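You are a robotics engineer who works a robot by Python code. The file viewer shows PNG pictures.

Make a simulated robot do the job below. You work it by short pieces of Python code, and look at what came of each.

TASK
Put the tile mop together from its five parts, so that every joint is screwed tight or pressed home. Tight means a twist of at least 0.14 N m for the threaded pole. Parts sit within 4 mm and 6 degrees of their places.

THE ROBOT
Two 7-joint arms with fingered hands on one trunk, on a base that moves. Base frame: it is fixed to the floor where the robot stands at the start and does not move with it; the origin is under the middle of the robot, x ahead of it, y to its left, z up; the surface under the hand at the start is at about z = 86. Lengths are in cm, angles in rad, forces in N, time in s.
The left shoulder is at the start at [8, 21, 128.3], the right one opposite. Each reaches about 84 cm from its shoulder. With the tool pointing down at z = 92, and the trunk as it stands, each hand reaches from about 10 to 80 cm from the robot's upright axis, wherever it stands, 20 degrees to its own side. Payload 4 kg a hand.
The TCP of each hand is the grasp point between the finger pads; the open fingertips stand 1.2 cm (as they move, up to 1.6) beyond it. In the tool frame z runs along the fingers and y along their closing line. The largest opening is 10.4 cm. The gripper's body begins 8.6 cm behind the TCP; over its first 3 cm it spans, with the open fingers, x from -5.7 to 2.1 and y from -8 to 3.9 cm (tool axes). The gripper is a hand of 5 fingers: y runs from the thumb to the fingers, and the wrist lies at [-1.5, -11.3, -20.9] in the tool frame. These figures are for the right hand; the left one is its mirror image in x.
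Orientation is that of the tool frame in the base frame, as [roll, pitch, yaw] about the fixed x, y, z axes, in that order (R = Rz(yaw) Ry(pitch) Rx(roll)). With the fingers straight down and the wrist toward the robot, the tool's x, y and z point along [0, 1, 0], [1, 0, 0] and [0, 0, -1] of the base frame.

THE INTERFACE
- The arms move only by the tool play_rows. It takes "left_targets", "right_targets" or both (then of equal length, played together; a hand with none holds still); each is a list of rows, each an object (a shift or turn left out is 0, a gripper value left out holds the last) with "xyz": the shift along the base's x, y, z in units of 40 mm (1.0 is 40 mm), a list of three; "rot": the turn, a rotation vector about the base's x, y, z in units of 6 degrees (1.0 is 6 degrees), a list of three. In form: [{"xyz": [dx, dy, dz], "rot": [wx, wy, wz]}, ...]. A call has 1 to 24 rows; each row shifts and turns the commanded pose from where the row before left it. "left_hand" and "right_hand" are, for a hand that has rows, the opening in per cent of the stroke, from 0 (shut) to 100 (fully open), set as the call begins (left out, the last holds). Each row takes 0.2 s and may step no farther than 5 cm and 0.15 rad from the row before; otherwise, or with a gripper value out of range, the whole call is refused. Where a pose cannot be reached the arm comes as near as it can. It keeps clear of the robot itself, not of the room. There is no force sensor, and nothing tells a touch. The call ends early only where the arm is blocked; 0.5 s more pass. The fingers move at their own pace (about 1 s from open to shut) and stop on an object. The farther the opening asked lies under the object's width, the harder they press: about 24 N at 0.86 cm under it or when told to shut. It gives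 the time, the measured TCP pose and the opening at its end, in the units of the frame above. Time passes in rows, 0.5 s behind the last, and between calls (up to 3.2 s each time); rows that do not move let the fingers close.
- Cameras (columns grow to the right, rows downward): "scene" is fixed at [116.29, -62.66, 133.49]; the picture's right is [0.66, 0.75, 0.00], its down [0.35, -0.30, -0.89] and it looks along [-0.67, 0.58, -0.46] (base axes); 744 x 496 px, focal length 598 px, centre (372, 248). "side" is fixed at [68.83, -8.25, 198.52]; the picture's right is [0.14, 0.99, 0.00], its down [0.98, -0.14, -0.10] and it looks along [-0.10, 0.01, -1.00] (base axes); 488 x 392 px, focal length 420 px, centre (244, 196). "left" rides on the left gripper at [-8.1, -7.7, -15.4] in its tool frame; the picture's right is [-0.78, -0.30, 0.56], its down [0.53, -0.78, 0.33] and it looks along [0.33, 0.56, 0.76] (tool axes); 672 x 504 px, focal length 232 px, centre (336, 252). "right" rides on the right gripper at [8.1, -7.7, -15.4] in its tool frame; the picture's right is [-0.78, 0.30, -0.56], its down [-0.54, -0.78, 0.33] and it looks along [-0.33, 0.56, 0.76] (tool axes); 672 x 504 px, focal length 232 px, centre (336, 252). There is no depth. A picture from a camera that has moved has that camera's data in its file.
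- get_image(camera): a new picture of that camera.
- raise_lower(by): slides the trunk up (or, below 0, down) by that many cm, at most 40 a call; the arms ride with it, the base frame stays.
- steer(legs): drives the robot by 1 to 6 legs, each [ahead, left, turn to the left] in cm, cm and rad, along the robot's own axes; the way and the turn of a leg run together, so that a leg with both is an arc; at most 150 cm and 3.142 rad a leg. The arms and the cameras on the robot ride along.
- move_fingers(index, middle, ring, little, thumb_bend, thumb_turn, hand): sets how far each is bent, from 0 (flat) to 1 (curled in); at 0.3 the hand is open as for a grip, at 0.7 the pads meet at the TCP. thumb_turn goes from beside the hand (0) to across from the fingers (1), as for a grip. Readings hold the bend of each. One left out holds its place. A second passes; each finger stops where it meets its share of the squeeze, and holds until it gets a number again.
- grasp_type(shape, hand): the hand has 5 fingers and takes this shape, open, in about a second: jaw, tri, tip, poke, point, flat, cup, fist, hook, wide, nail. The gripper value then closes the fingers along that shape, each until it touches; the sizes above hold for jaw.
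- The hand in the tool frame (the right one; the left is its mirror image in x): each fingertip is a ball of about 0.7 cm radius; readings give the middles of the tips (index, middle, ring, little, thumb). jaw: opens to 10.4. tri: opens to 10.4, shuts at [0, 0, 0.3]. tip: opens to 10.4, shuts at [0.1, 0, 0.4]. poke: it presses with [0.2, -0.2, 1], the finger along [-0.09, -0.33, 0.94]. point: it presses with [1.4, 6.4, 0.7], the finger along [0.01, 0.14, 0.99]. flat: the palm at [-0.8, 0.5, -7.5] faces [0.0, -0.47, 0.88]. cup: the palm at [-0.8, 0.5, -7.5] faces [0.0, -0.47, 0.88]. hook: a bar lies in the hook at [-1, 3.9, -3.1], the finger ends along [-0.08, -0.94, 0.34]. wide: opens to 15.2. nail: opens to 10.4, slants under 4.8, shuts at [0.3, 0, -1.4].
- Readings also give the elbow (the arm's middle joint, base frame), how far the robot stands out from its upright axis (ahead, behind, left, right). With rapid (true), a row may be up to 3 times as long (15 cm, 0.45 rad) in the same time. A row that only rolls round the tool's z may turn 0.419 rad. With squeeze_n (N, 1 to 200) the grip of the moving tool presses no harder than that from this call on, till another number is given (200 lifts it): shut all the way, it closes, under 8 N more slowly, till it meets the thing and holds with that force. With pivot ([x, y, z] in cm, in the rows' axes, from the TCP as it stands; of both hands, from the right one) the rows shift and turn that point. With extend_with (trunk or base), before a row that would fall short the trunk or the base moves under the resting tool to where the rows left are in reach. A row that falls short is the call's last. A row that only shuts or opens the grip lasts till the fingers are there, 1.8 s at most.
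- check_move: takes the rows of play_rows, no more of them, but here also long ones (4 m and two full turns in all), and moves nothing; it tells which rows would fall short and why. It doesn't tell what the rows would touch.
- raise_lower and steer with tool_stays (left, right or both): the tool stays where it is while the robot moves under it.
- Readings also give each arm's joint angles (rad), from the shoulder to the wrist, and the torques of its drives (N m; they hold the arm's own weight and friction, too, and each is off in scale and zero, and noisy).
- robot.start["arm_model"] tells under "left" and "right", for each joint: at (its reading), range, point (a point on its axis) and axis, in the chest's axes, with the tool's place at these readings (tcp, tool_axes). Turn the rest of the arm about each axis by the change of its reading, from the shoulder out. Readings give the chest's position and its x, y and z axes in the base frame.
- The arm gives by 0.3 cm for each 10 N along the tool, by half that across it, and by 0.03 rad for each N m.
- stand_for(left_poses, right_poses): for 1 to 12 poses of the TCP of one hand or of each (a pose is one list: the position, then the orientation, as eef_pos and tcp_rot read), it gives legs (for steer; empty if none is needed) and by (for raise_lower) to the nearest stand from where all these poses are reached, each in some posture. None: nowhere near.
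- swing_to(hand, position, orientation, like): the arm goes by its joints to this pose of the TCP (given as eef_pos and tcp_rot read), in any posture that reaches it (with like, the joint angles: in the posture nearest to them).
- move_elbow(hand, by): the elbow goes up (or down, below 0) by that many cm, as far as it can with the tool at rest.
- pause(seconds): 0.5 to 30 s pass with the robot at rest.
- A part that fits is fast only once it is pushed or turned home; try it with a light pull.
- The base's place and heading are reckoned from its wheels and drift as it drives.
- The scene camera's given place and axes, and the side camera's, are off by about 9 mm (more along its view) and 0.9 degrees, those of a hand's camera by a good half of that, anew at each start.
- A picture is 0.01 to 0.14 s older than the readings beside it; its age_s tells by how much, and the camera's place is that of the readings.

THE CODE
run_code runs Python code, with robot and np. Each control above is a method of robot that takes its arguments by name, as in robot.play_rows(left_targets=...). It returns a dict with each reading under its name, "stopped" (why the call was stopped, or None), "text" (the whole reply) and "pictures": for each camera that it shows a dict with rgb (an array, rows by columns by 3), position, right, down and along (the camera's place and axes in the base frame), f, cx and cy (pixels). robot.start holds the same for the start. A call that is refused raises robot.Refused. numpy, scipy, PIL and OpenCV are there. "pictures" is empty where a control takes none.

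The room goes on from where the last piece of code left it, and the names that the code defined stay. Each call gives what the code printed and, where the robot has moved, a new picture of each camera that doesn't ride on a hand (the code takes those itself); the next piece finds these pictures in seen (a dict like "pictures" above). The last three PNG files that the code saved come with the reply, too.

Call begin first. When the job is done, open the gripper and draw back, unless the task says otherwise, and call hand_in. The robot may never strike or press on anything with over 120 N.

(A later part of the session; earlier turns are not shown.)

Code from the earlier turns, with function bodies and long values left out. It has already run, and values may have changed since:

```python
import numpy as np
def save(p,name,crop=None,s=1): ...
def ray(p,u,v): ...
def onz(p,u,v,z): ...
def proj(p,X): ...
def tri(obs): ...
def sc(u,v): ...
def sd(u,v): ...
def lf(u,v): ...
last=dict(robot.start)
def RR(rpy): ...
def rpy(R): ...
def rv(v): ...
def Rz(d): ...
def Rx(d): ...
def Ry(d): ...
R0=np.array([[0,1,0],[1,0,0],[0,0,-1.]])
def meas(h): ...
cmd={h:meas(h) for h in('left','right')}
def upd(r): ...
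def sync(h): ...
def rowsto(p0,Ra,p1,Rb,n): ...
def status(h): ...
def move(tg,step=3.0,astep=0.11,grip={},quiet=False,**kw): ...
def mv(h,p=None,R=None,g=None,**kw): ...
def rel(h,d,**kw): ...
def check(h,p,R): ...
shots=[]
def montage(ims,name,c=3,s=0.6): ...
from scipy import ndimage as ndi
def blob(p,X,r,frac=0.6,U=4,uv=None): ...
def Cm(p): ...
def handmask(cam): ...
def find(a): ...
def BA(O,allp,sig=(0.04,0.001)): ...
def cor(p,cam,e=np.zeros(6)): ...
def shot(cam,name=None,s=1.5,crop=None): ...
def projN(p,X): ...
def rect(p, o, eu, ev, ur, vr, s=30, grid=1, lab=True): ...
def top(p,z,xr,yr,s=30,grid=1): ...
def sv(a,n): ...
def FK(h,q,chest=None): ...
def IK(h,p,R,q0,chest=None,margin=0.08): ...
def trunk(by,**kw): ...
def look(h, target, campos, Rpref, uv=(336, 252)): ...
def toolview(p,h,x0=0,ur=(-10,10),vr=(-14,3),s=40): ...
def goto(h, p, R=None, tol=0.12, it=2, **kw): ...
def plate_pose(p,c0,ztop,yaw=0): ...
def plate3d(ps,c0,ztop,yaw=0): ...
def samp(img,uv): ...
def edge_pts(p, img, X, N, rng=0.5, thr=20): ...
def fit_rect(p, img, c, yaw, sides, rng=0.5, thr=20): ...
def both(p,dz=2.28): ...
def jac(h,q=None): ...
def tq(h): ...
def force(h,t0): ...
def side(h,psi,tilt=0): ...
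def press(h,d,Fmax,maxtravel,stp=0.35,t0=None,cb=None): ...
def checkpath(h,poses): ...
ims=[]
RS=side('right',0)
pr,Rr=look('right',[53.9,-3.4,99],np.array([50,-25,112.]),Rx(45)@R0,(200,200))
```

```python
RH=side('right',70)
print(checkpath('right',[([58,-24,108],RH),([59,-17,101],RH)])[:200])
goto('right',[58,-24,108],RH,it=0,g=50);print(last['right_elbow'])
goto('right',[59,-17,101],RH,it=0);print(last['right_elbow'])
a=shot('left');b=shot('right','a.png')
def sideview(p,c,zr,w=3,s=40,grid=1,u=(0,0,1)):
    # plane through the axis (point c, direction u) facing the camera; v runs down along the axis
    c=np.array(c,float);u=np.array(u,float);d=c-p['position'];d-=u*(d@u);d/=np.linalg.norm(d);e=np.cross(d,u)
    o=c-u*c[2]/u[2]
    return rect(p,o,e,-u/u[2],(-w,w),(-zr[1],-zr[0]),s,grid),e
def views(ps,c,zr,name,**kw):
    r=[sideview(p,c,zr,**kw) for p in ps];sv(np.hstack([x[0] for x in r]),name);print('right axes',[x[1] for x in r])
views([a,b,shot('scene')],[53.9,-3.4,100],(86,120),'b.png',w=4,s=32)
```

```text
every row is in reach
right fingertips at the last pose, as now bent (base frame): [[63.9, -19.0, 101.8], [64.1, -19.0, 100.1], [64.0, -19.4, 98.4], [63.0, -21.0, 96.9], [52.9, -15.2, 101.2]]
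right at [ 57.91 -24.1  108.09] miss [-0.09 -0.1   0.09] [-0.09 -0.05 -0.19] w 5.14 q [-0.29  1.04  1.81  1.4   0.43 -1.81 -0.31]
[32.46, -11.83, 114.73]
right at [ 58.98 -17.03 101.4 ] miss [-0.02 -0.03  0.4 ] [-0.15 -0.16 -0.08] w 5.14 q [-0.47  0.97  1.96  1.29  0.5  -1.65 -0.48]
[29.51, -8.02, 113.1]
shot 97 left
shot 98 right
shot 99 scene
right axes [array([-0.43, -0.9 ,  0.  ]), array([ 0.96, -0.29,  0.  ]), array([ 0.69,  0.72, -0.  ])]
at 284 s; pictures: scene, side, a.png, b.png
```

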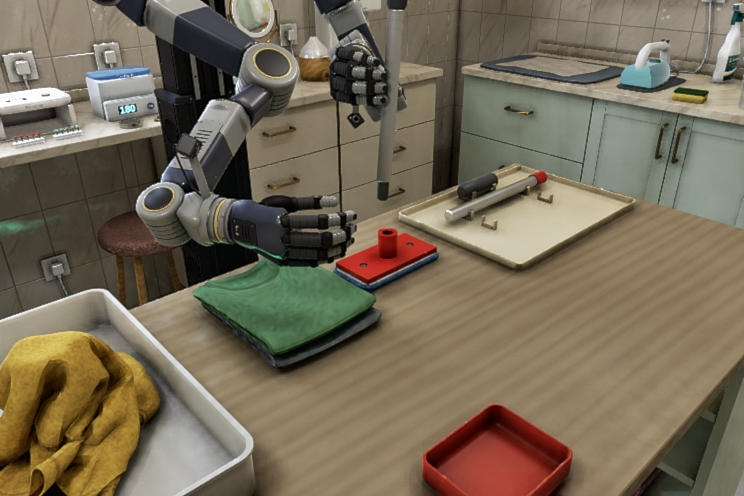

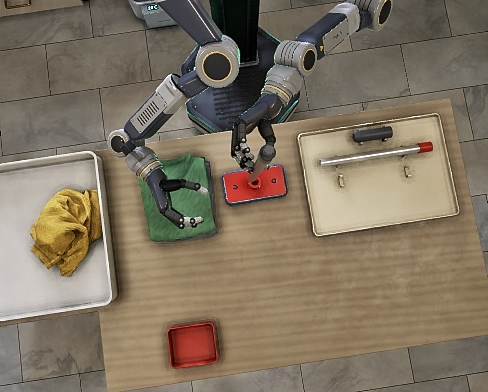

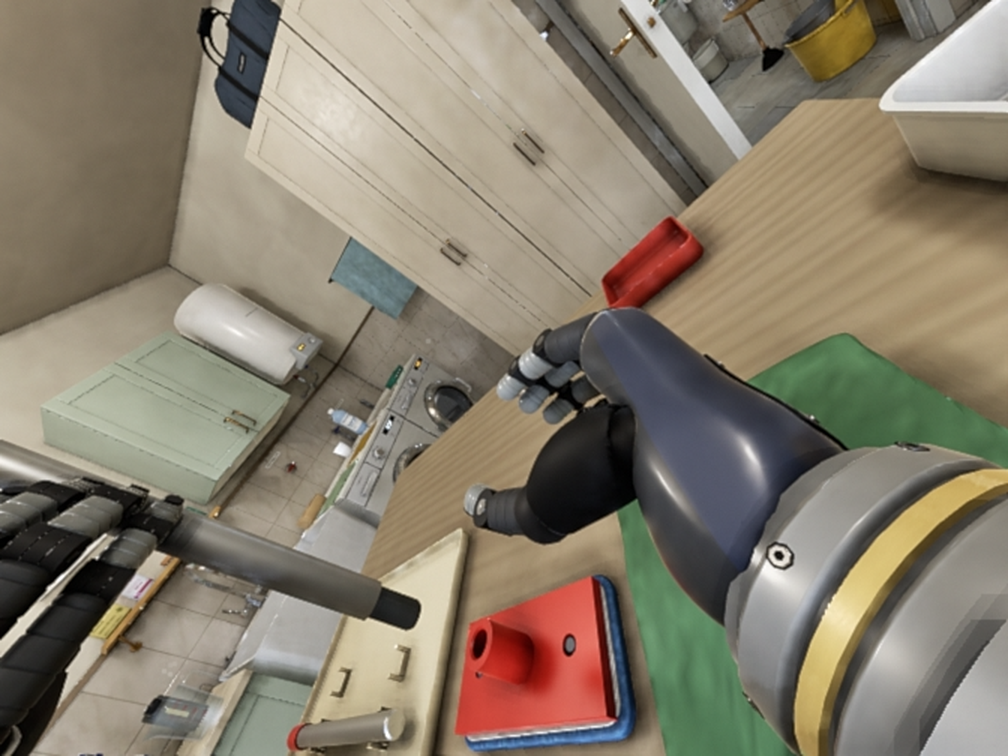

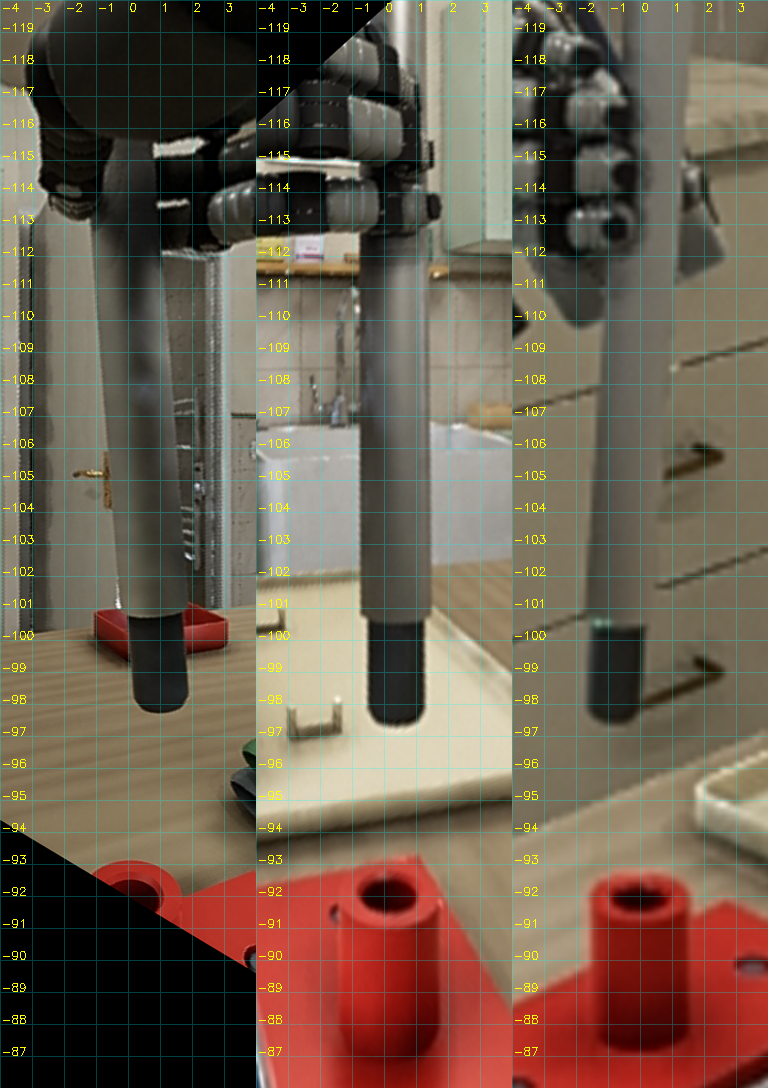

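```python
def axis2d(p,c,segs,u=(0,0,1),orng=1.5,srng=0.12,fixslope=None):
    z0=min(s_[0] for s_ in segs);z1=max(s_[1] for s_ in segs);S_=40;w=5
    a,e=sideview(p,c,(z0,z1),w=w,s=S_,grid=0,u=u);valid=ndi.binary_erosion(a.sum(2)>0,iterations=6,border_value=1)
    a=ndi.gaussian_filter(np.sqrt(a.astype(float)),(3,1.5,0));g=np.linalg.norm(np.gradient(a,axis=1),axis=2)*valid;g=np.sqrt(g)
    zs=np.concatenate([np.arange(s_[0]+.1,s_[1]-.1,.1) for s_ in segs]);rs=np.concatenate([np.full(len(np.arange(s_[0]+.1,s_[1]-.1,.1)),s_[2]) for s_ in segs])
    rows=(z1-zs)*S_-.5
    def score(o,sl):
        m=o+sl*(zs-c[2]);return sum(ndi.map_coordinates(g,[rows,(m+k*rs+w)*S_-.5],order=1).mean() for k in(-1,1))
    sls=np.arange(-srng,srng+1e-9,0.004) if fixslope is None else [fixslope]
    best=max((score(o,sl),o,sl) for o in np.arange(-orng,orng+1e-9,0.04) for sl in sls)
    sls=best[2]+np.arange(-0.004,0.0041,0.001) if fixslope is None else [fixslope]
    best=max((score(o,sl),o,sl) for o in best[1]+np.arange(-.05,.051,0.01) for sl in sls)
    return e,best[1],best[2]
def axis3d(ps,c,segs,u=(0,0,1),its=2,**kw):
    c=np.array(c,float);u=np.array(u,float);u/=np.linalg.norm(u)
    for it in range(its):
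        r=[axis2d(p,c,segs,u,**(kw if it==0 else dict(kw,orng=0.2,srng=0.016))) for p in ps]
        A=np.array([x[0][:2] for x in r])
        c[:2]+=np.linalg.lstsq(A,[x[1] for x in r],rcond=None)[0]
        u=u/u[2];u[:2]+=np.linalg.lstsq(A,[x[2] for x in r],rcond=None)[0];u/=np.linalg.norm(u)
    print('axis',c,'tilt deg',np.degrees(u[:2]),'last',[(round(x[1],2),round(x[2],3)) for x in r])
    return c,u
def align(u,v=(0,0,1)):
    ax=np.cross(u,v);s_=np.linalg.norm(ax)
    return np.eye(3) if s_<1e-9 else rv(ax/s_*np.arctan2(s_,np.dot(u,v)))
def pivotmove(h,piv,Rd,to,**kw):
    # turn the held part by Rd about piv, and bring piv to 'to'
    mp=meas(h)[0];newp=np.array(to,float)+Rd@(mp-piv)
    return mv(h,cmd[h][0]+newp-mp,Rd@cmd[h][1],**kw)
c,u=axis3d([a,b],[53.9,-3.4,98],[(98.3,100.6,.87),(101.2,111.5,1.1)])
pivotmove('left',c,align(u),[53.9,-3.38,94],step=1)
a=shot('left');b=shot('right')
c,u=axis3d([a,b],[53.9,-3.4,94],[(94.3,96.6,.87),(97.2,107.5,1.1)],orng=.7,srng=.04)
for p in(a,b): print('socket offset',axis2d(p,np.array([53.9,-3.4,90]),[(88.6,91.4,1.6)],orng=.6,fixslope=0))
views([a,b,shot('scene')],[53.9,-3.4,100],(86,112),'b.png',w=4,s=40)
```

```text
axis [53.93 -4.61 98.  ] tilt deg [1.05 4.43] last [(np.float64(0.01), np.float64(0.0)), (np.float64(-0.01), np.float64(0.0))]
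left pos [ 53.53  -3.51 110.18] err [-0.46 -0.12  0.64] roterr [0.18 0.08 0.11] w 1.44 q [ 0.72  0.38 -1.48  1.86 -0.25 -0.4  -1.03] tq [-0.08  4.63  2.23  6.99 -0.3   1.11  0.03]
shot 100 left
shot 101 right
axis [53.91 -3.37 94.  ] tilt deg [ 0.17 -0.41] last [(np.float64(-0.01), np.float64(0.002)), (np.float64(0.0), np.float64(0.001))]
socket offset (array([-0.45, -0.89,  0.  ]), np.float64(0.0400000000000006), 0)
socket offset (array([ 0.96, -0.29,  0.  ]), np.float64(0.11000000000000067), 0)
shot 102 scene
right axes [array([-0.45, -0.89,  0.  ]), array([ 0.96, -0.29,  0.  ]), array([ 0.69,  0.72, -0.  ])]
at 286 s; pictures: scene, side, b.png
```

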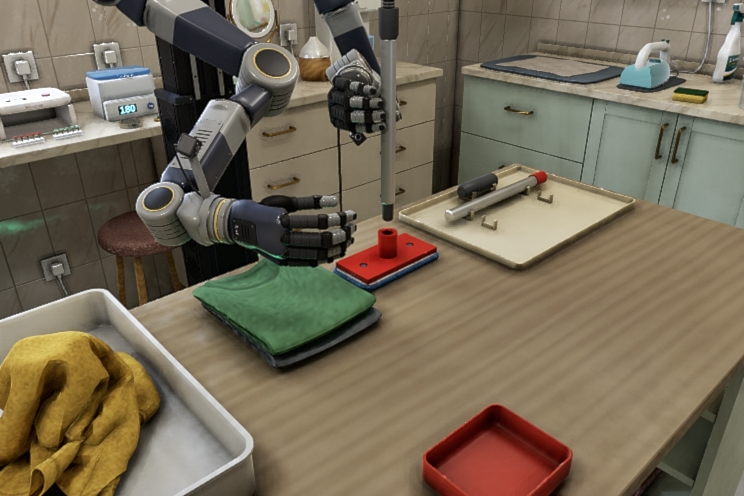

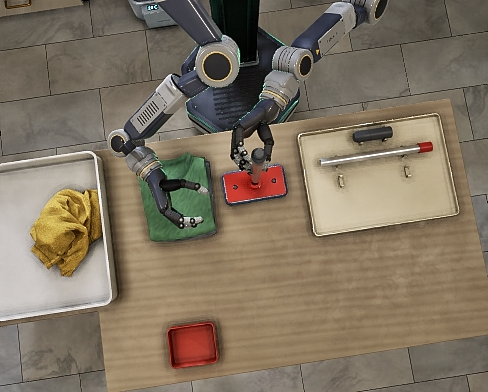

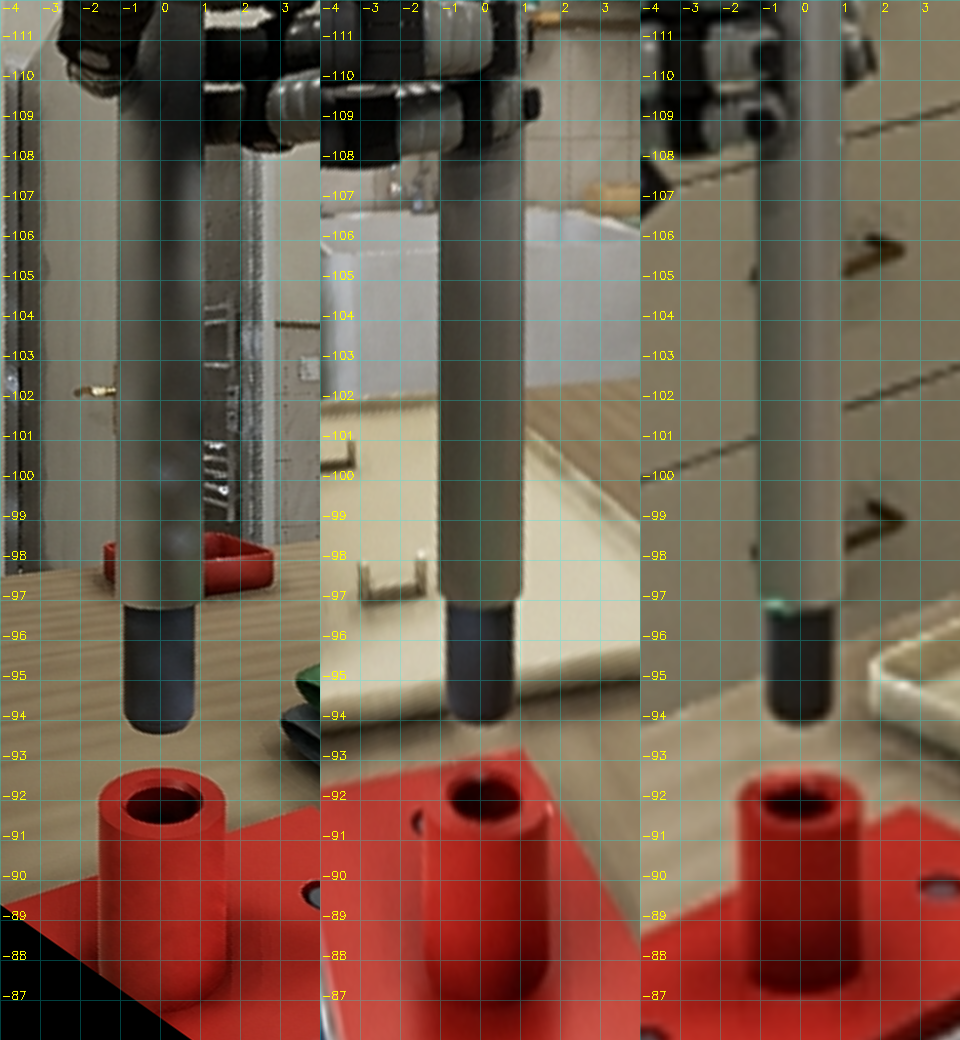

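```python
rel('left',[0.08,-0.12,-1.5],step=0.5)
a=shot('left');b=shot('right')
c,u=axis3d([a,b],[53.9,-3.4,92.6],[(92.9,95.2,.87),(95.8,106,1.1)],orng=.5,srng=.03)
sk=[axis2d(p,np.array([53.9,-3.4,90]),[(88.6,91.4,1.6)],orng=.6,fixslope=0) for p in(a,b)]
sk=np.array([53.9,-3.4])+np.linalg.solve([x[0][:2] for x in sk],[x[1] for x in sk]);print('socket',sk,'diff',sk-c[:2])
t0=tq('left')
if np.linalg.norm(sk-c[:2])<0.2:
    rel('left',np.r_[(sk-c[:2])*0.7,-0.2]);t0=(t0+tq('left'))/2
    tr=press('left',[0,0,-1],8,3.6,0.4,t0=t0)
a=shot('left');b=shot('right')
views([a,b,shot('scene')],[53.9,-3.4,100],(86,112),'b.png',w=4,s=40)
```

```text
left pos [ 53.62  -3.38 108.48] err [-0.45  0.13  0.44] roterr [0.14 0.15 0.11] w 1.44 q [ 0.76  0.34 -1.51  1.83 -0.27 -0.35 -1.04] tq [ 0.38  4.66  1.81  7.32 -0.23  1.27  0.  ]
shot 103 left
shot 104 right
axis [53.88 -3.4  92.6 ] tilt deg [ 0.3 -0.4] last [(np.float64(-0.01), np.float64(0.001)), (np.float64(0.0), np.float64(-0.001))]
socket [53.98 -3.51] diff [ 0.1  -0.11]
left pos [ 53.77  -3.53 108.48] err [-0.37  0.06  0.64] roterr [0.14 0.15 0.11] w 1.44 q [ 0.75  0.34 -1.5   1.82 -0.27 -0.35 -1.04] tq [-0.17  3.87  2.44  6.88 -0.32  1.25  0.03]
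  0.40 [ 53.75  -3.5  107.9 ] F [-1.39  0.73 -0.09] 1.44
  0.80 [ 53.59  -3.48 107.57] F [-0.22 -0.51 -0.33] 1.44
  1.20 [ 53.78  -3.63 107.06] F [-0.8  -0.12 -0.63] 1.44
  1.60 [ 53.65  -3.51 106.74] F [-1.65  0.44 -0.34] 1.44
  2.00 [ 53.67  -3.53 106.39] F [-1.39 -0.04 -1.19] 1.44
  2.40 [ 53.62  -3.63 106.12] F [-2.83  0.83 -1.2 ] 1.44
  2.80 [ 53.78  -3.6  105.71] F [-1.74 -0.35 -4.32] 1.41
  3.20 [ 53.78  -3.55 105.23] F [-5.91  2.4  -3.32] 1.41
  3.60 [ 53.71  -3.4  104.89] F [-4.82  2.26 -3.09] 1.41
shot 105 left
shot 106 right
shot 107 scene
right axes [array([-0.45, -0.89,  0.  ]), array([ 0.96, -0.29,  0.  ]), array([ 0.69,  0.72, -0.  ])]
at 295 s; pictures: scene, side, b.png
```

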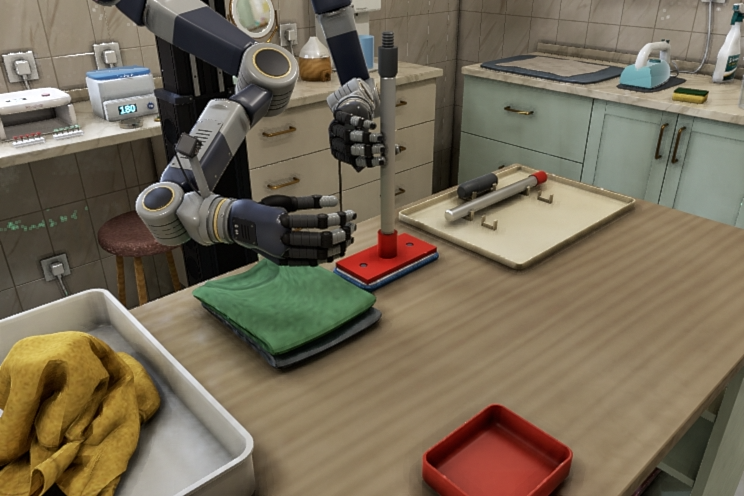

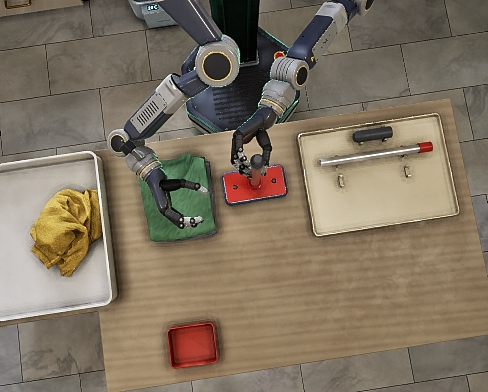

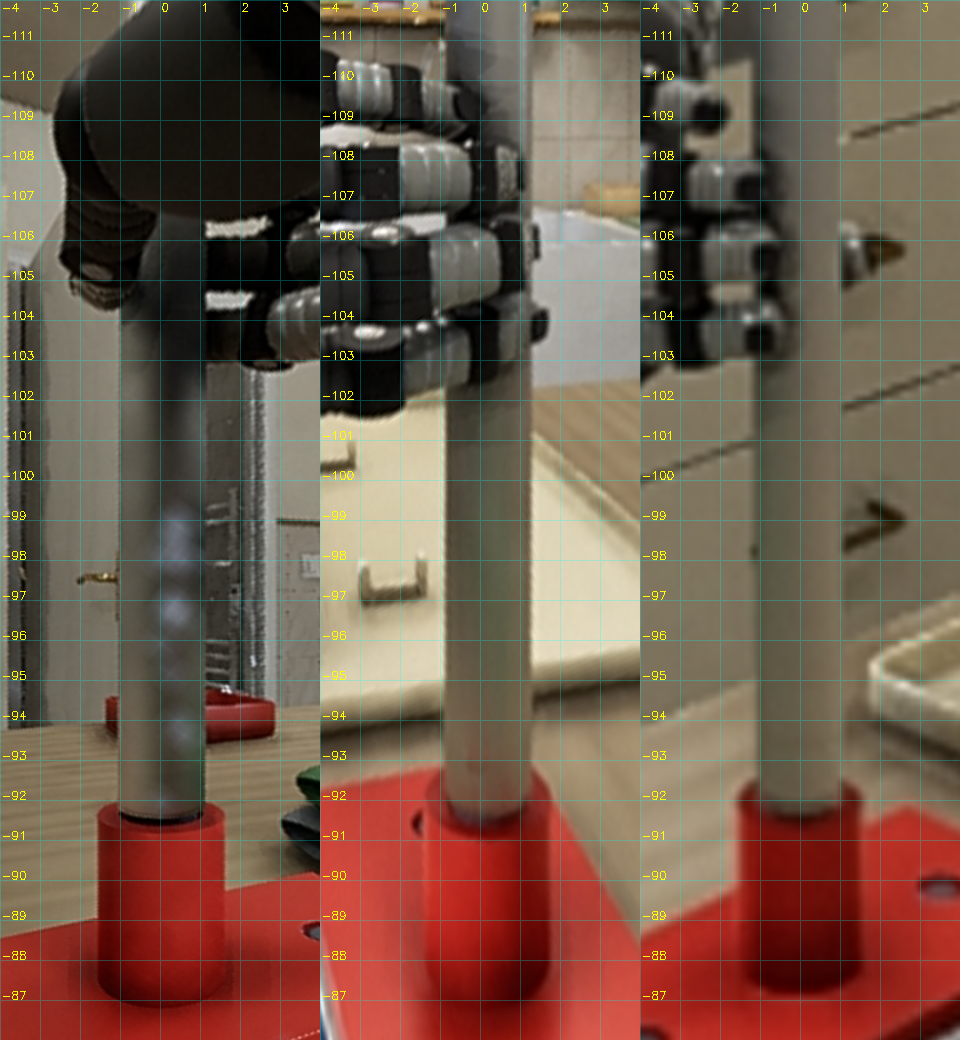

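```python
ims=[]
def cb():
    p=shot('left');ims.append(sideview(p,[53.95,-3.45,90],(87,96),w=2.5,s=50,grid=0)[0])
tr=press('left',[0,0,-1],24,2.1,0.35,t0=t0,cb=cb);status('left');print(last['left_fingertips'])
montage(ims,'a.png',6,1)
```

```text
0.35 [ 53.75  -3.58 104.8 ] F [-2.83 -0.44 -9.6 ] 1.41
shot 108 left
  0.70 [ 53.66  -3.56 104.73] F [ -4.95   0.43 -12.96] 1.41
shot 109 left
  1.05 [ 53.76  -3.52 104.63] F [ -3.46  -0.53 -16.92] 1.4
shot 110 left
  1.40 [ 53.78  -3.52 104.35] F [ -6.95   1.24 -18.56] 1.42
shot 111 left
  1.75 [ 53.75  -3.47 104.15] F [ -5.52   0.18 -20.67] 1.45
shot 112 left
  2.10 [ 53.75  -3.42 104.02] F [ -6.32   0.92 -22.91] 1.45
shot 113 left
left pos [ 53.75  -3.42 104.02] err [-0.39  0.17  1.88] roterr [-0.36 -1.15 -0.11] w 1.45 q [ 0.91  0.22 -1.6   1.69 -0.35 -0.13 -1.08] tq [-0.47 -0.16 -1.94 -4.52  1.11 -2.95  0.83]
[[-0.41, 1.48, 0.32], [1.21, 1.52, 0.44], [2.82, 1.4, -0.07], [4.34, 1.21, -1.2], [0.79, -1.57, 0.12]]
at 300 s; pictures: scene, side, a.png
```

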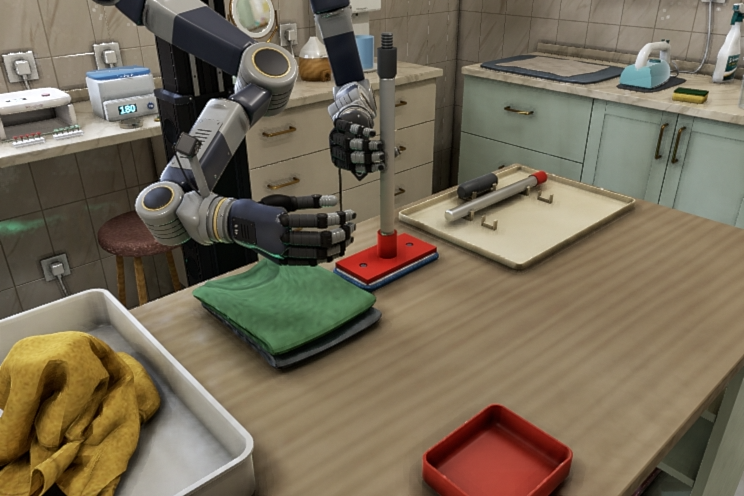

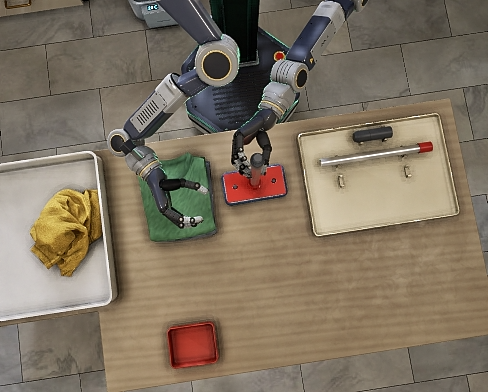

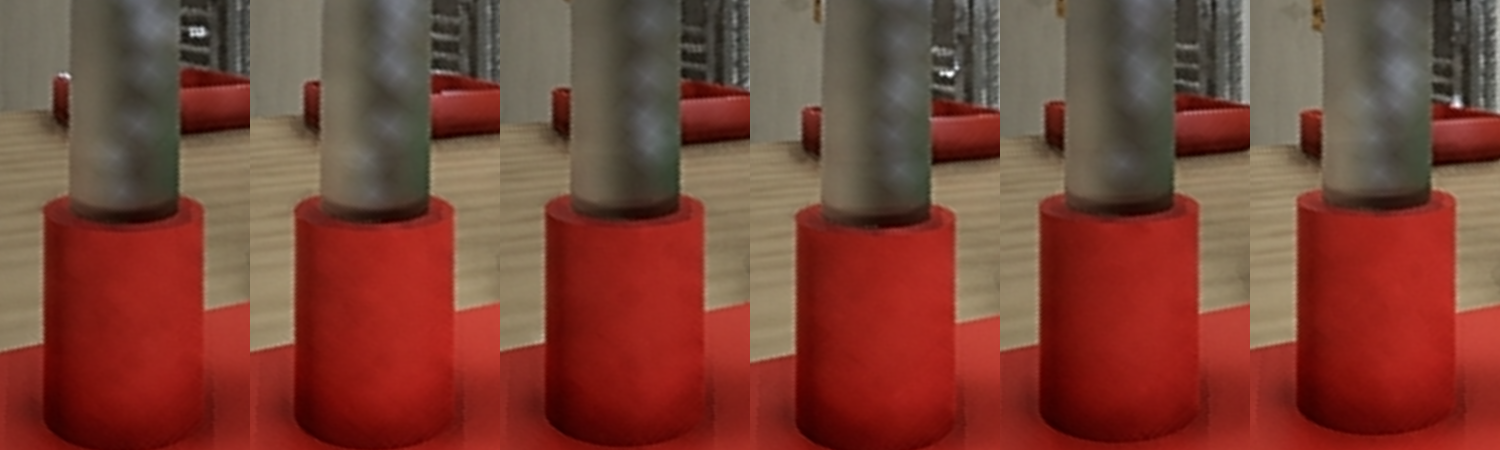

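```python
ims=[]
def cb():
    p=shot('left');q=shot('right');ims.append(np.vstack([sideview(x,[53.95,-3.45,90],(83,96),w=6,s=30,grid=0)[0] for x in(p,q)]))
rel('left',[0,0,1.5],step=0.3);print(force('left',t0));cb()
rel('left',[0,0,0.8],step=0.2);print(force('left',t0));cb()
rel('left',[0,0,0.8],step=0.2);print(force('left',t0));cb()
montage(ims,'a.png',3,1)
```

```text
left pos [ 53.82  -3.6  104.3 ] err [-0.32 -0.01  0.66] roterr [ 0.28 -0.02  0.05] w 1.46 q [ 0.88  0.25 -1.59  1.72 -0.34 -0.2  -1.07] tq [ 0.05  3.42  1.46  8.14 -0.03  1.44  0.07]
[-8.49  3.54  0.67]
shot 114 left
shot 115 right
left pos [ 53.8   -3.42 105.07] err [-0.34  0.17  0.63] roterr [ 0.19 -0.09  0.05] w 1.44 q [ 0.86  0.27 -1.58  1.74 -0.33 -0.23 -1.06] tq [ 0.32  2.86  1.42  8.27 -0.15  1.41 -0.07]
[-9.36  4.64  1.17]
shot 116 left
shot 117 right
left pos [ 53.74  -3.4  105.84] err [-0.4   0.19  0.6 ] roterr [ 0.19 -0.09  0.05] w 1.46 q [ 0.83  0.28 -1.56  1.76 -0.32 -0.25 -1.05] tq [-0.33  3.7   2.15  8.24 -0.27  1.45 -0.03]
[-4.92  2.14  1.24]
shot 118 left
shot 119 right
at 304 s; pictures: scene, side, a.png
```

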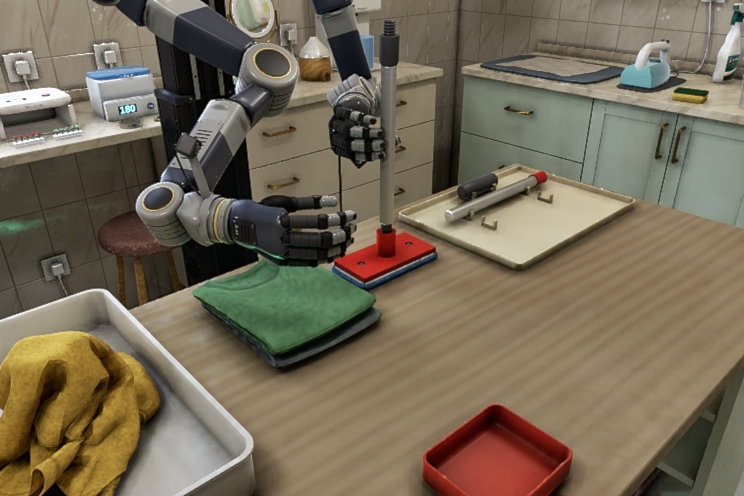

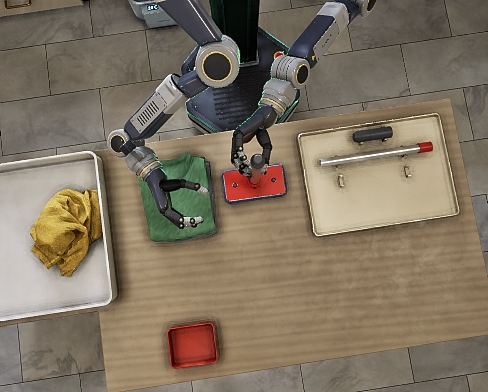

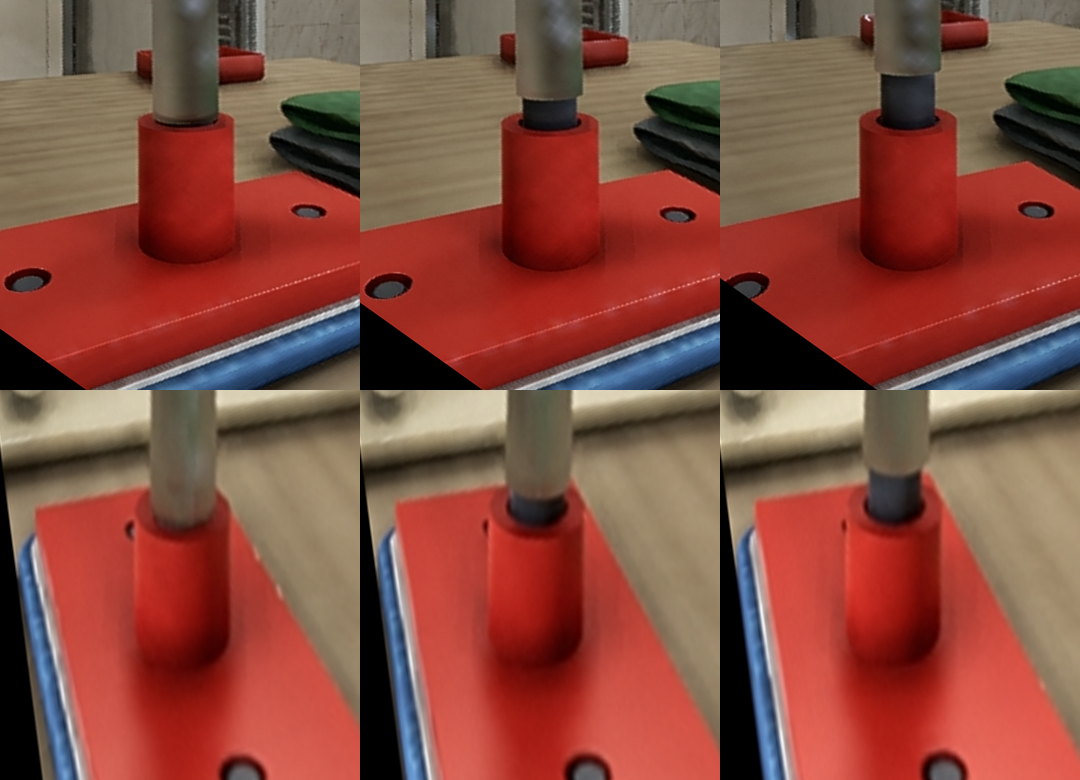

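```python
rel('left',[0,0,6],step=0.6)
def gam(a,g=0.5): return (255*(a/255.)**g).astype(np.uint8)
A=[gam(rect(shots[5],[51.1,44.5,88.4],[1,0,0],[0,0,-1],(-2.5,2.5),(-2.5,2.5),90,0.5,False)),
   gam(rect(shots[4],[51.1,44.5,88.4],[1,0,0],[0,0,-1],(-2.5,2.5),(-2.5,2.5),90,0.5,False)),
   gam(rect(shots[5],[56.55,45,88.4],[1,0,0],[0,1,0],(-2.5,2.5),(-2.5,2.5),90,0.5,False)),
   gam(rect(shots[8],[64.35,19.77,91.35],[0,1,0],[1,0,0],(-2.5,2.5),(-2.5,2.5),90,0.5,False)),
   gam(rect(shots[14],[64.35,19.77,91.35],[0,1,0],[1,0,0],(-2.5,2.5),(-2.5,2.5),90,0.5,False)),
   gam(rect(shots[88],[53.9,-3.4,92.05],[0,1,0],[1,0,0],(-2.5,2.5),(-2.5,2.5),90,0.5,False))]
montage(A,'a.png',3,1)
```

```text
left pos [ 53.66  -3.49 111.87] err [-0.48  0.1   0.63] roterr [0.25 0.12 0.23] w 1.46 q [ 0.67  0.43 -1.44  1.9  -0.22 -0.47 -1.01] tq [-0.15  5.36  2.54  6.48 -0.34  1.18  0.05]
at 306 s; pictures: scene, side, a.png
```

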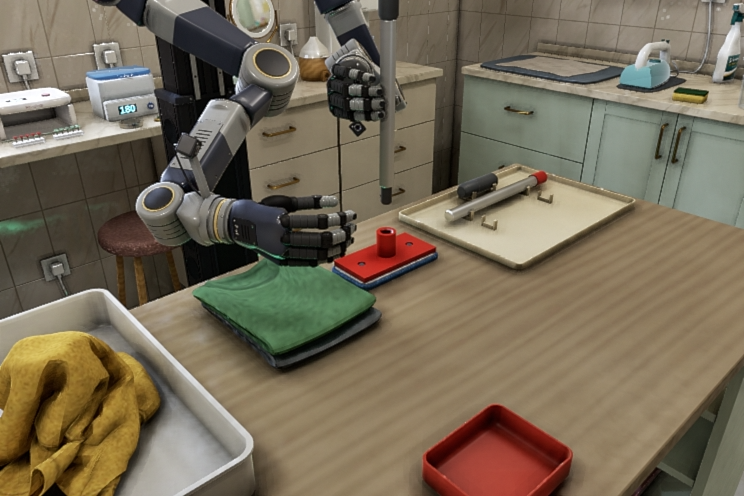

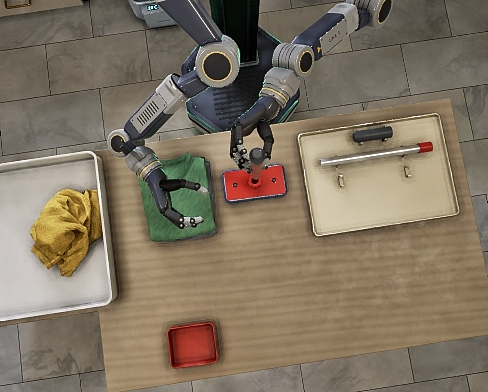

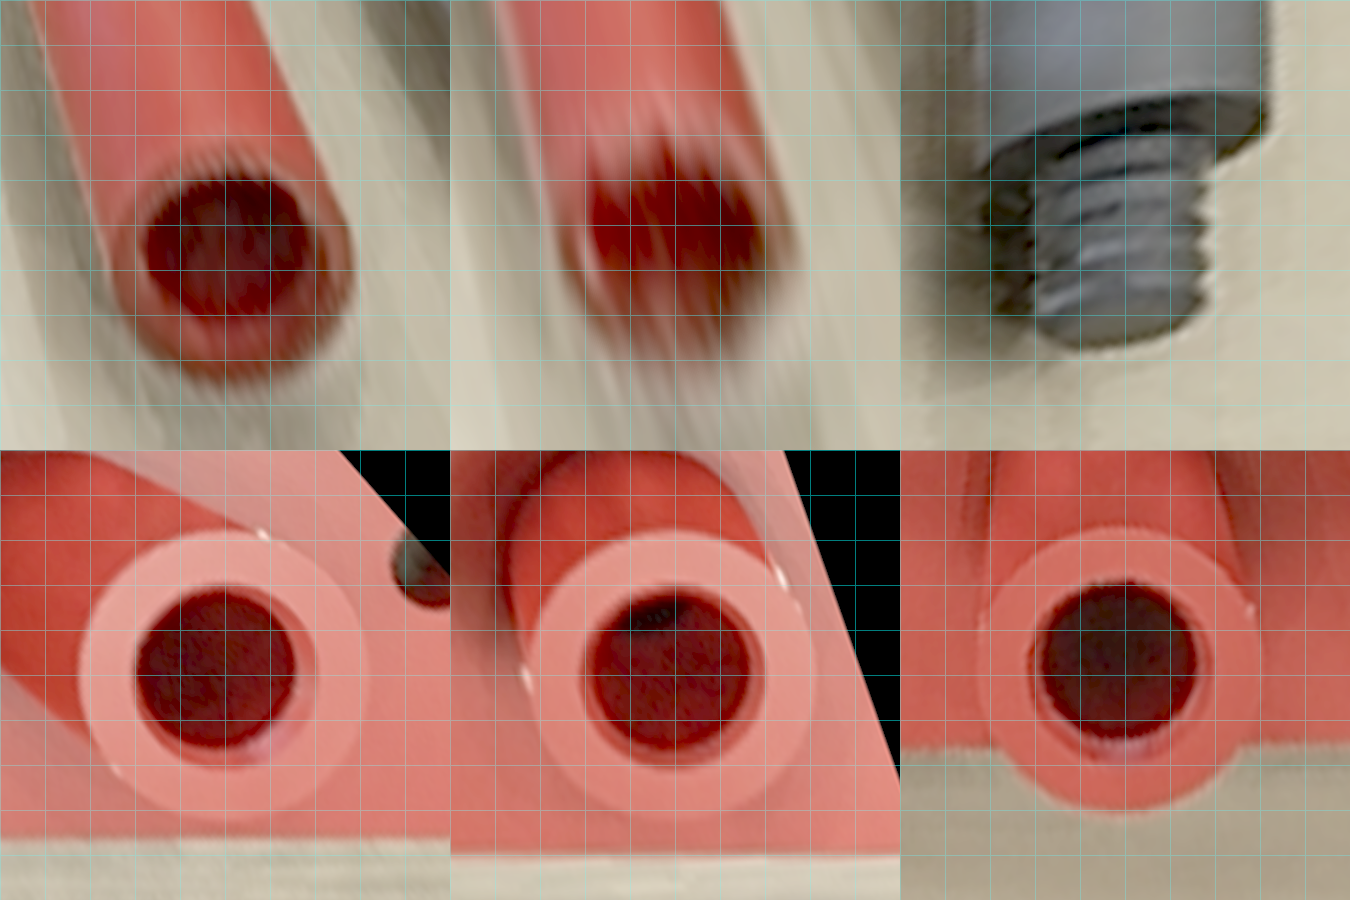

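```python
print(last['left_fingertips'])
goto('left',[57,16,118],RS,it=0,step=2.5)
RU=side('left',-40)
print(checkpath('left',[([57,18,118],R0),([57,14,118],RU),([53.7,-3.6,113],RU)])[:200])
goto('left',[57,18,118],R0,it=0,astep=0.08)
goto('left',[57,14,118],RU,it=0,astep=0.08);print(last['left_elbow'],last['left_fingertips'])
a=shot('left','a.png')
```

```text
[[-0.42, 1.44, 0.3], [1.12, 1.5, 0.42], [2.8, 1.44, 0.13], [4.34, 1.21, -1.2], [0.69, -1.6, 0.23]]
left at [ 56.91  15.93 118.13] miss [-0.09 -0.07  0.13] [-0.22 -0.16  0.31] w 1.46 q [ 1.28  1.13 -1.68  1.97  0.4  -0.08 -0.85]
every row is in reach
left fingertips at the last pose, as now bent (base frame): [[54.5, -2.5, 114.1], [54.6, -2.6, 112.5], [54.3, -2.4, 110.9], [53.1, -1.8, 109.3], [52.4, -4.8, 112.9]]
left at [ 57.08  18.08 117.99] miss [ 0.08  0.08 -0.01] [-0.11  0.21  0.01] w 1.43 q [ 0.39  1.14 -0.59  1.61  0.52 -1.89  0.43]
left at [ 56.84  14.02 118.11] miss [-0.16  0.02  0.11] [-0.24 -0.14  0.35] w 1.44 q [ 0.17  0.1  -0.28  2.02 -0.11 -0.54  1.7 ]
[8.81, 21.52, 99.17] [[-0.49, 1.51, 0.38], [1.12, 1.5, 0.42], [2.72, 1.43, 0.08], [4.34, 1.21, -1.2], [0.69, -1.6, 0.23]]
shot 120 left
at 321 s; pictures: scene, side, a.png
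```

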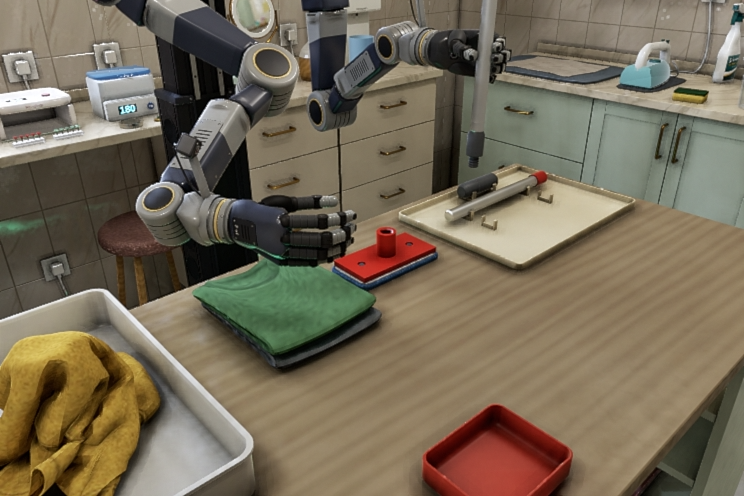

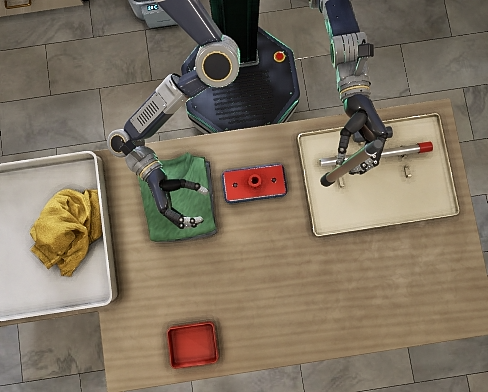

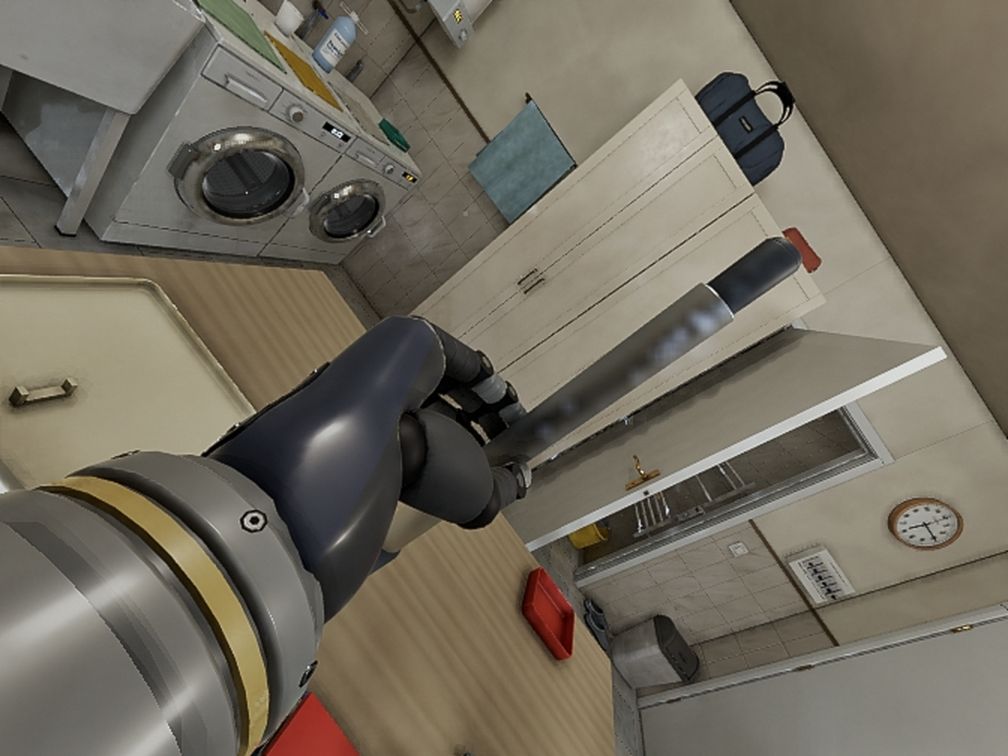

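```python
b0=shot('right')
RHOLD=Rz(60)@Ry(-25)@R0
goto('right',[57,-18,103],RH,it=0)
upd(robot.grasp_type(shape='poke',hand='right'))
print(checkpath('right',[([54,-12,98],RHOLD),([53.7,-10,88.5],RHOLD)])[:200])
goto('right',[54,-12,98],RHOLD,it=0);b1=shot('right')
goto('right',[53.7,-10.3,92],RHOLD,it=1);b2=shot('right','a.png');print(last['right_elbow'],last['right_fingertips'])
o=plate3d([b0,b1,b2,shot('scene')],[53.6,-3.6],88.05,0)
sv(np.vstack([top(q,88.05,(48,60),(-14,7),45) for q in(b1,b2)]),'b.png')
```

```text
shot 121 right
right at [ 57.05 -17.96 103.3 ] miss [0.05 0.04 0.3 ] [ 0.   -0.05 -0.24] w 5.14 q [-0.48  0.99  1.98  1.41  0.49 -1.73 -0.44]
every row is in reach
right fingertips at the last pose, as now bent (base frame): [[53.4, -9.5, 88.4], [52.8, -12.6, 92.4], [54.0, -13.9, 92.9], [54.9, -14.9, 93.2], [51.5, -11.0, 92.1]]
right at [ 53.92 -12.1   98.25] miss [-0.08 -0.1   0.25] [-0.21  0.06 -0.11] w 0.01 q [-0.53  0.72  1.21  1.47  0.42 -1.8  -1.51]
shot 122 right
right at [ 53.66 -10.45  92.12] miss [-0.04 -0.15  0.12] [-0.16  0.16 -0.29] w 0.01 q [-0.6   0.63  1.27  1.36  0.48 -1.64 -1.61]
shot 123 right
[20.93, -9.7, 104.75] [[0.11, 0.05, 0.36], [-0.89, -0.37, -4.67], [-2.45, -0.73, -5.48], [-3.63, -0.75, -6.11], [0.63, -0.27, -4.13]]
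shot 124 scene
h1 (array([53.6 , -8.63, 88.19]), [array([-0.2, -0.6]), array([-0.5,  0.5]), array([-0.2,  0.4]), array([ 0.3, -0.4])])
h2 (array([53.82,  1.73, 88.2 ]), [array([-0.1,  0.2]), array([-0.1,  0.4]), array([ 0.2, -0.4])])
s (array([53.61, -3.55, 92.19]), [array([-0.6, -0.4]), array([-0.3,  0.3]), array([-0.1,  0.2])])
at 329 s; pictures: scene, side, a.png, b.png
```

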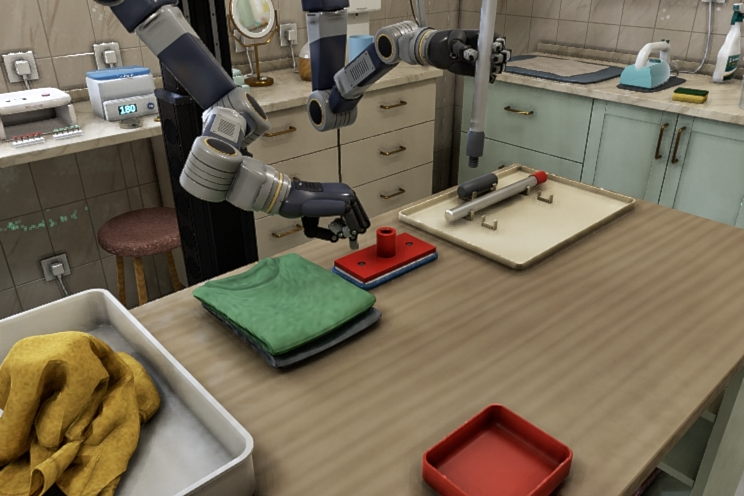

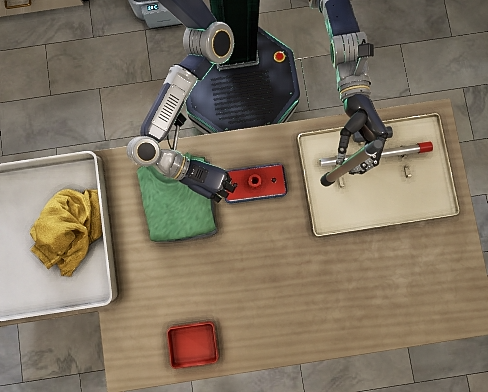

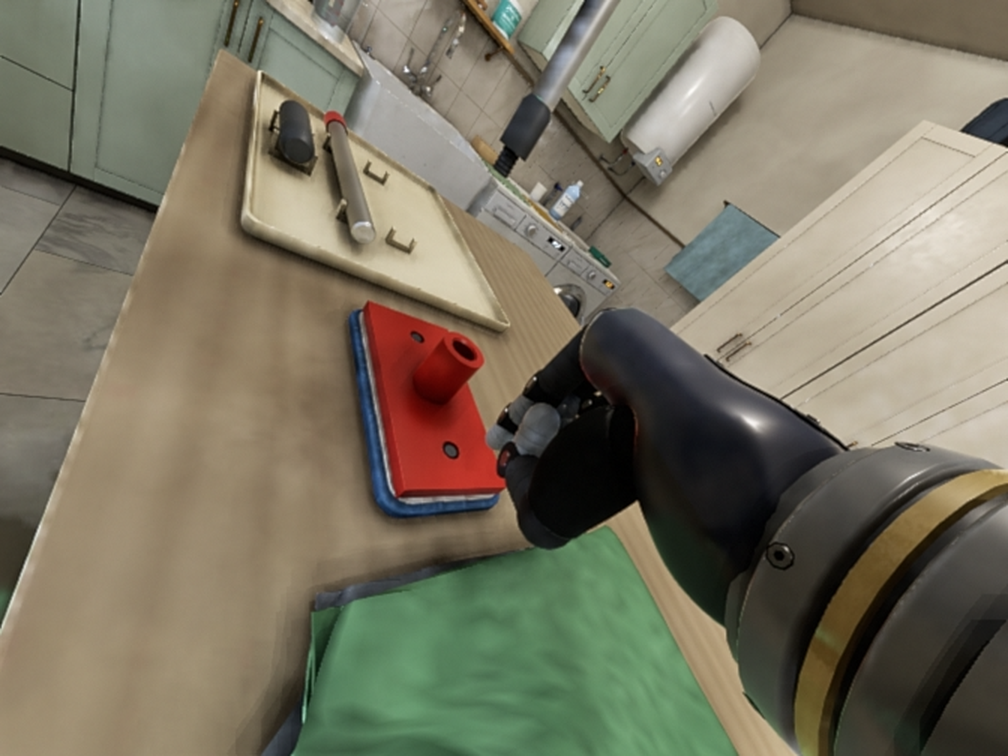

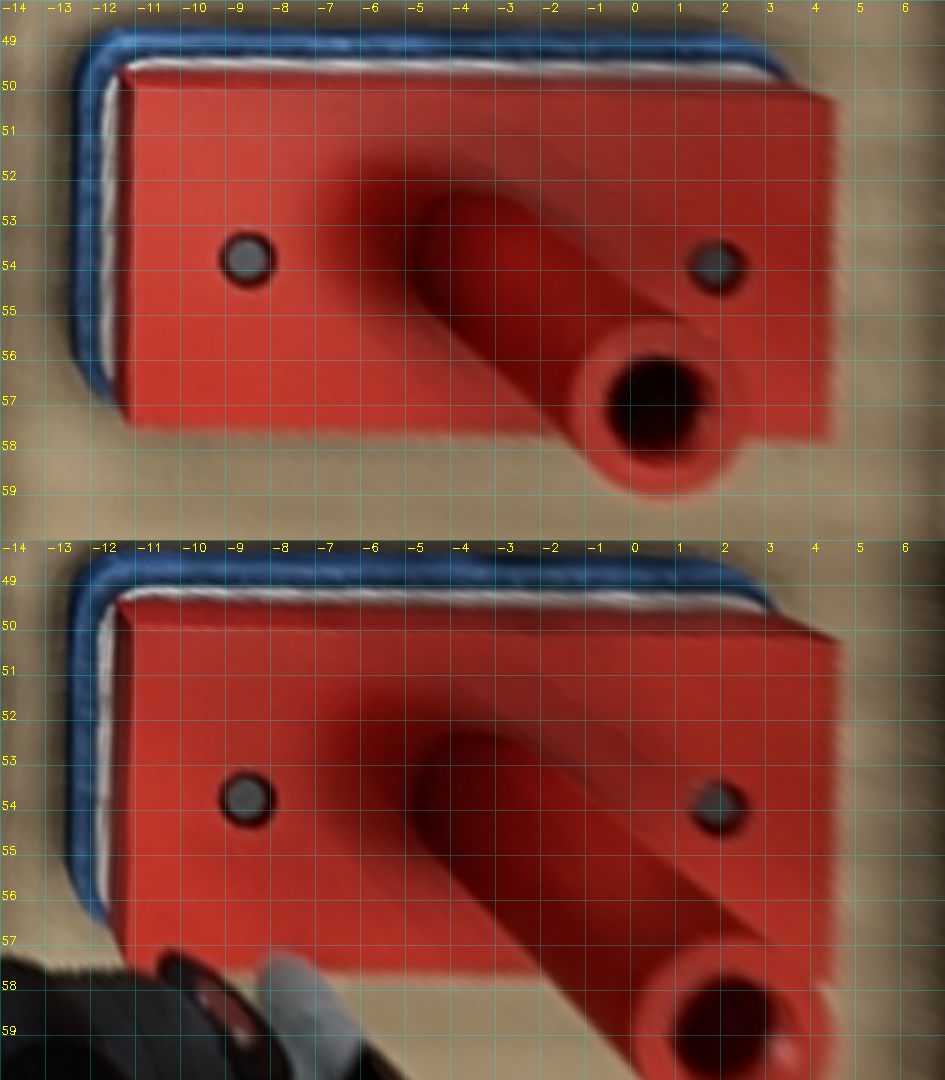

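```python
goto('right',[53.6,-10.1,89.8],RHOLD,it=0,step=0.8);tR0=tq('right')
trR=press('right',[0,0,-1],10,1.8,0.3,t0=tR0)
RU=side('left',-35)
goto('left',[53.7,-3.5,114],RU,it=0,step=2);print(last['left_elbow'])
a=shot('left');b=shot('right','a.png');s_=shot('scene')
views([a,b,s_],[53.7,-3.5,100],(86,132),'b.png',w=4,s=26)
```

```text
right at [ 53.47 -10.14  90.05] miss [-0.13 -0.04  0.25] [-0.02 -0.18 -0.06] w 0.01 q [-0.61  0.6   1.28  1.32  0.51 -1.6  -1.65]
  0.30 [ 53.53 -10.1   89.83] F [ 0.85  0.64 -1.09] 0.01
  0.60 [ 53.51 -10.03  89.51] F [-0.15 -0.05 -0.24] 0.01
  0.90 [ 53.56 -10.22  89.22] F [ 0.67  0.53 -1.07] 0.01
  1.20 [ 53.63 -10.02  88.85] F [-0.37 -0.1  -1.72] 0.01
  1.50 [ 53.54 -10.15  88.88] F [ 0.88  1.76 -5.77] 0.01
  1.80 [ 53.54 -10.17  88.85] F [  1.78   2.25 -11.86] 0.01
left at [ 53.59  -3.5  113.9 ] miss [-0.11  0.   -0.1 ] [-0.07 -0.33 -0.07] w 1.44 q [-0.34  0.21 -0.51  1.76 -1.19 -0.96  2.69]
[12.7, 20.52, 99.7]
shot 125 left
shot 126 right
shot 127 scene
right axes [array([-0.17, -0.99,  0.  ]), array([ 0.72, -0.69,  0.  ]), array([ 0.69,  0.73, -0.  ])]
at 338 s; pictures: scene, side, a.png, b.png
```

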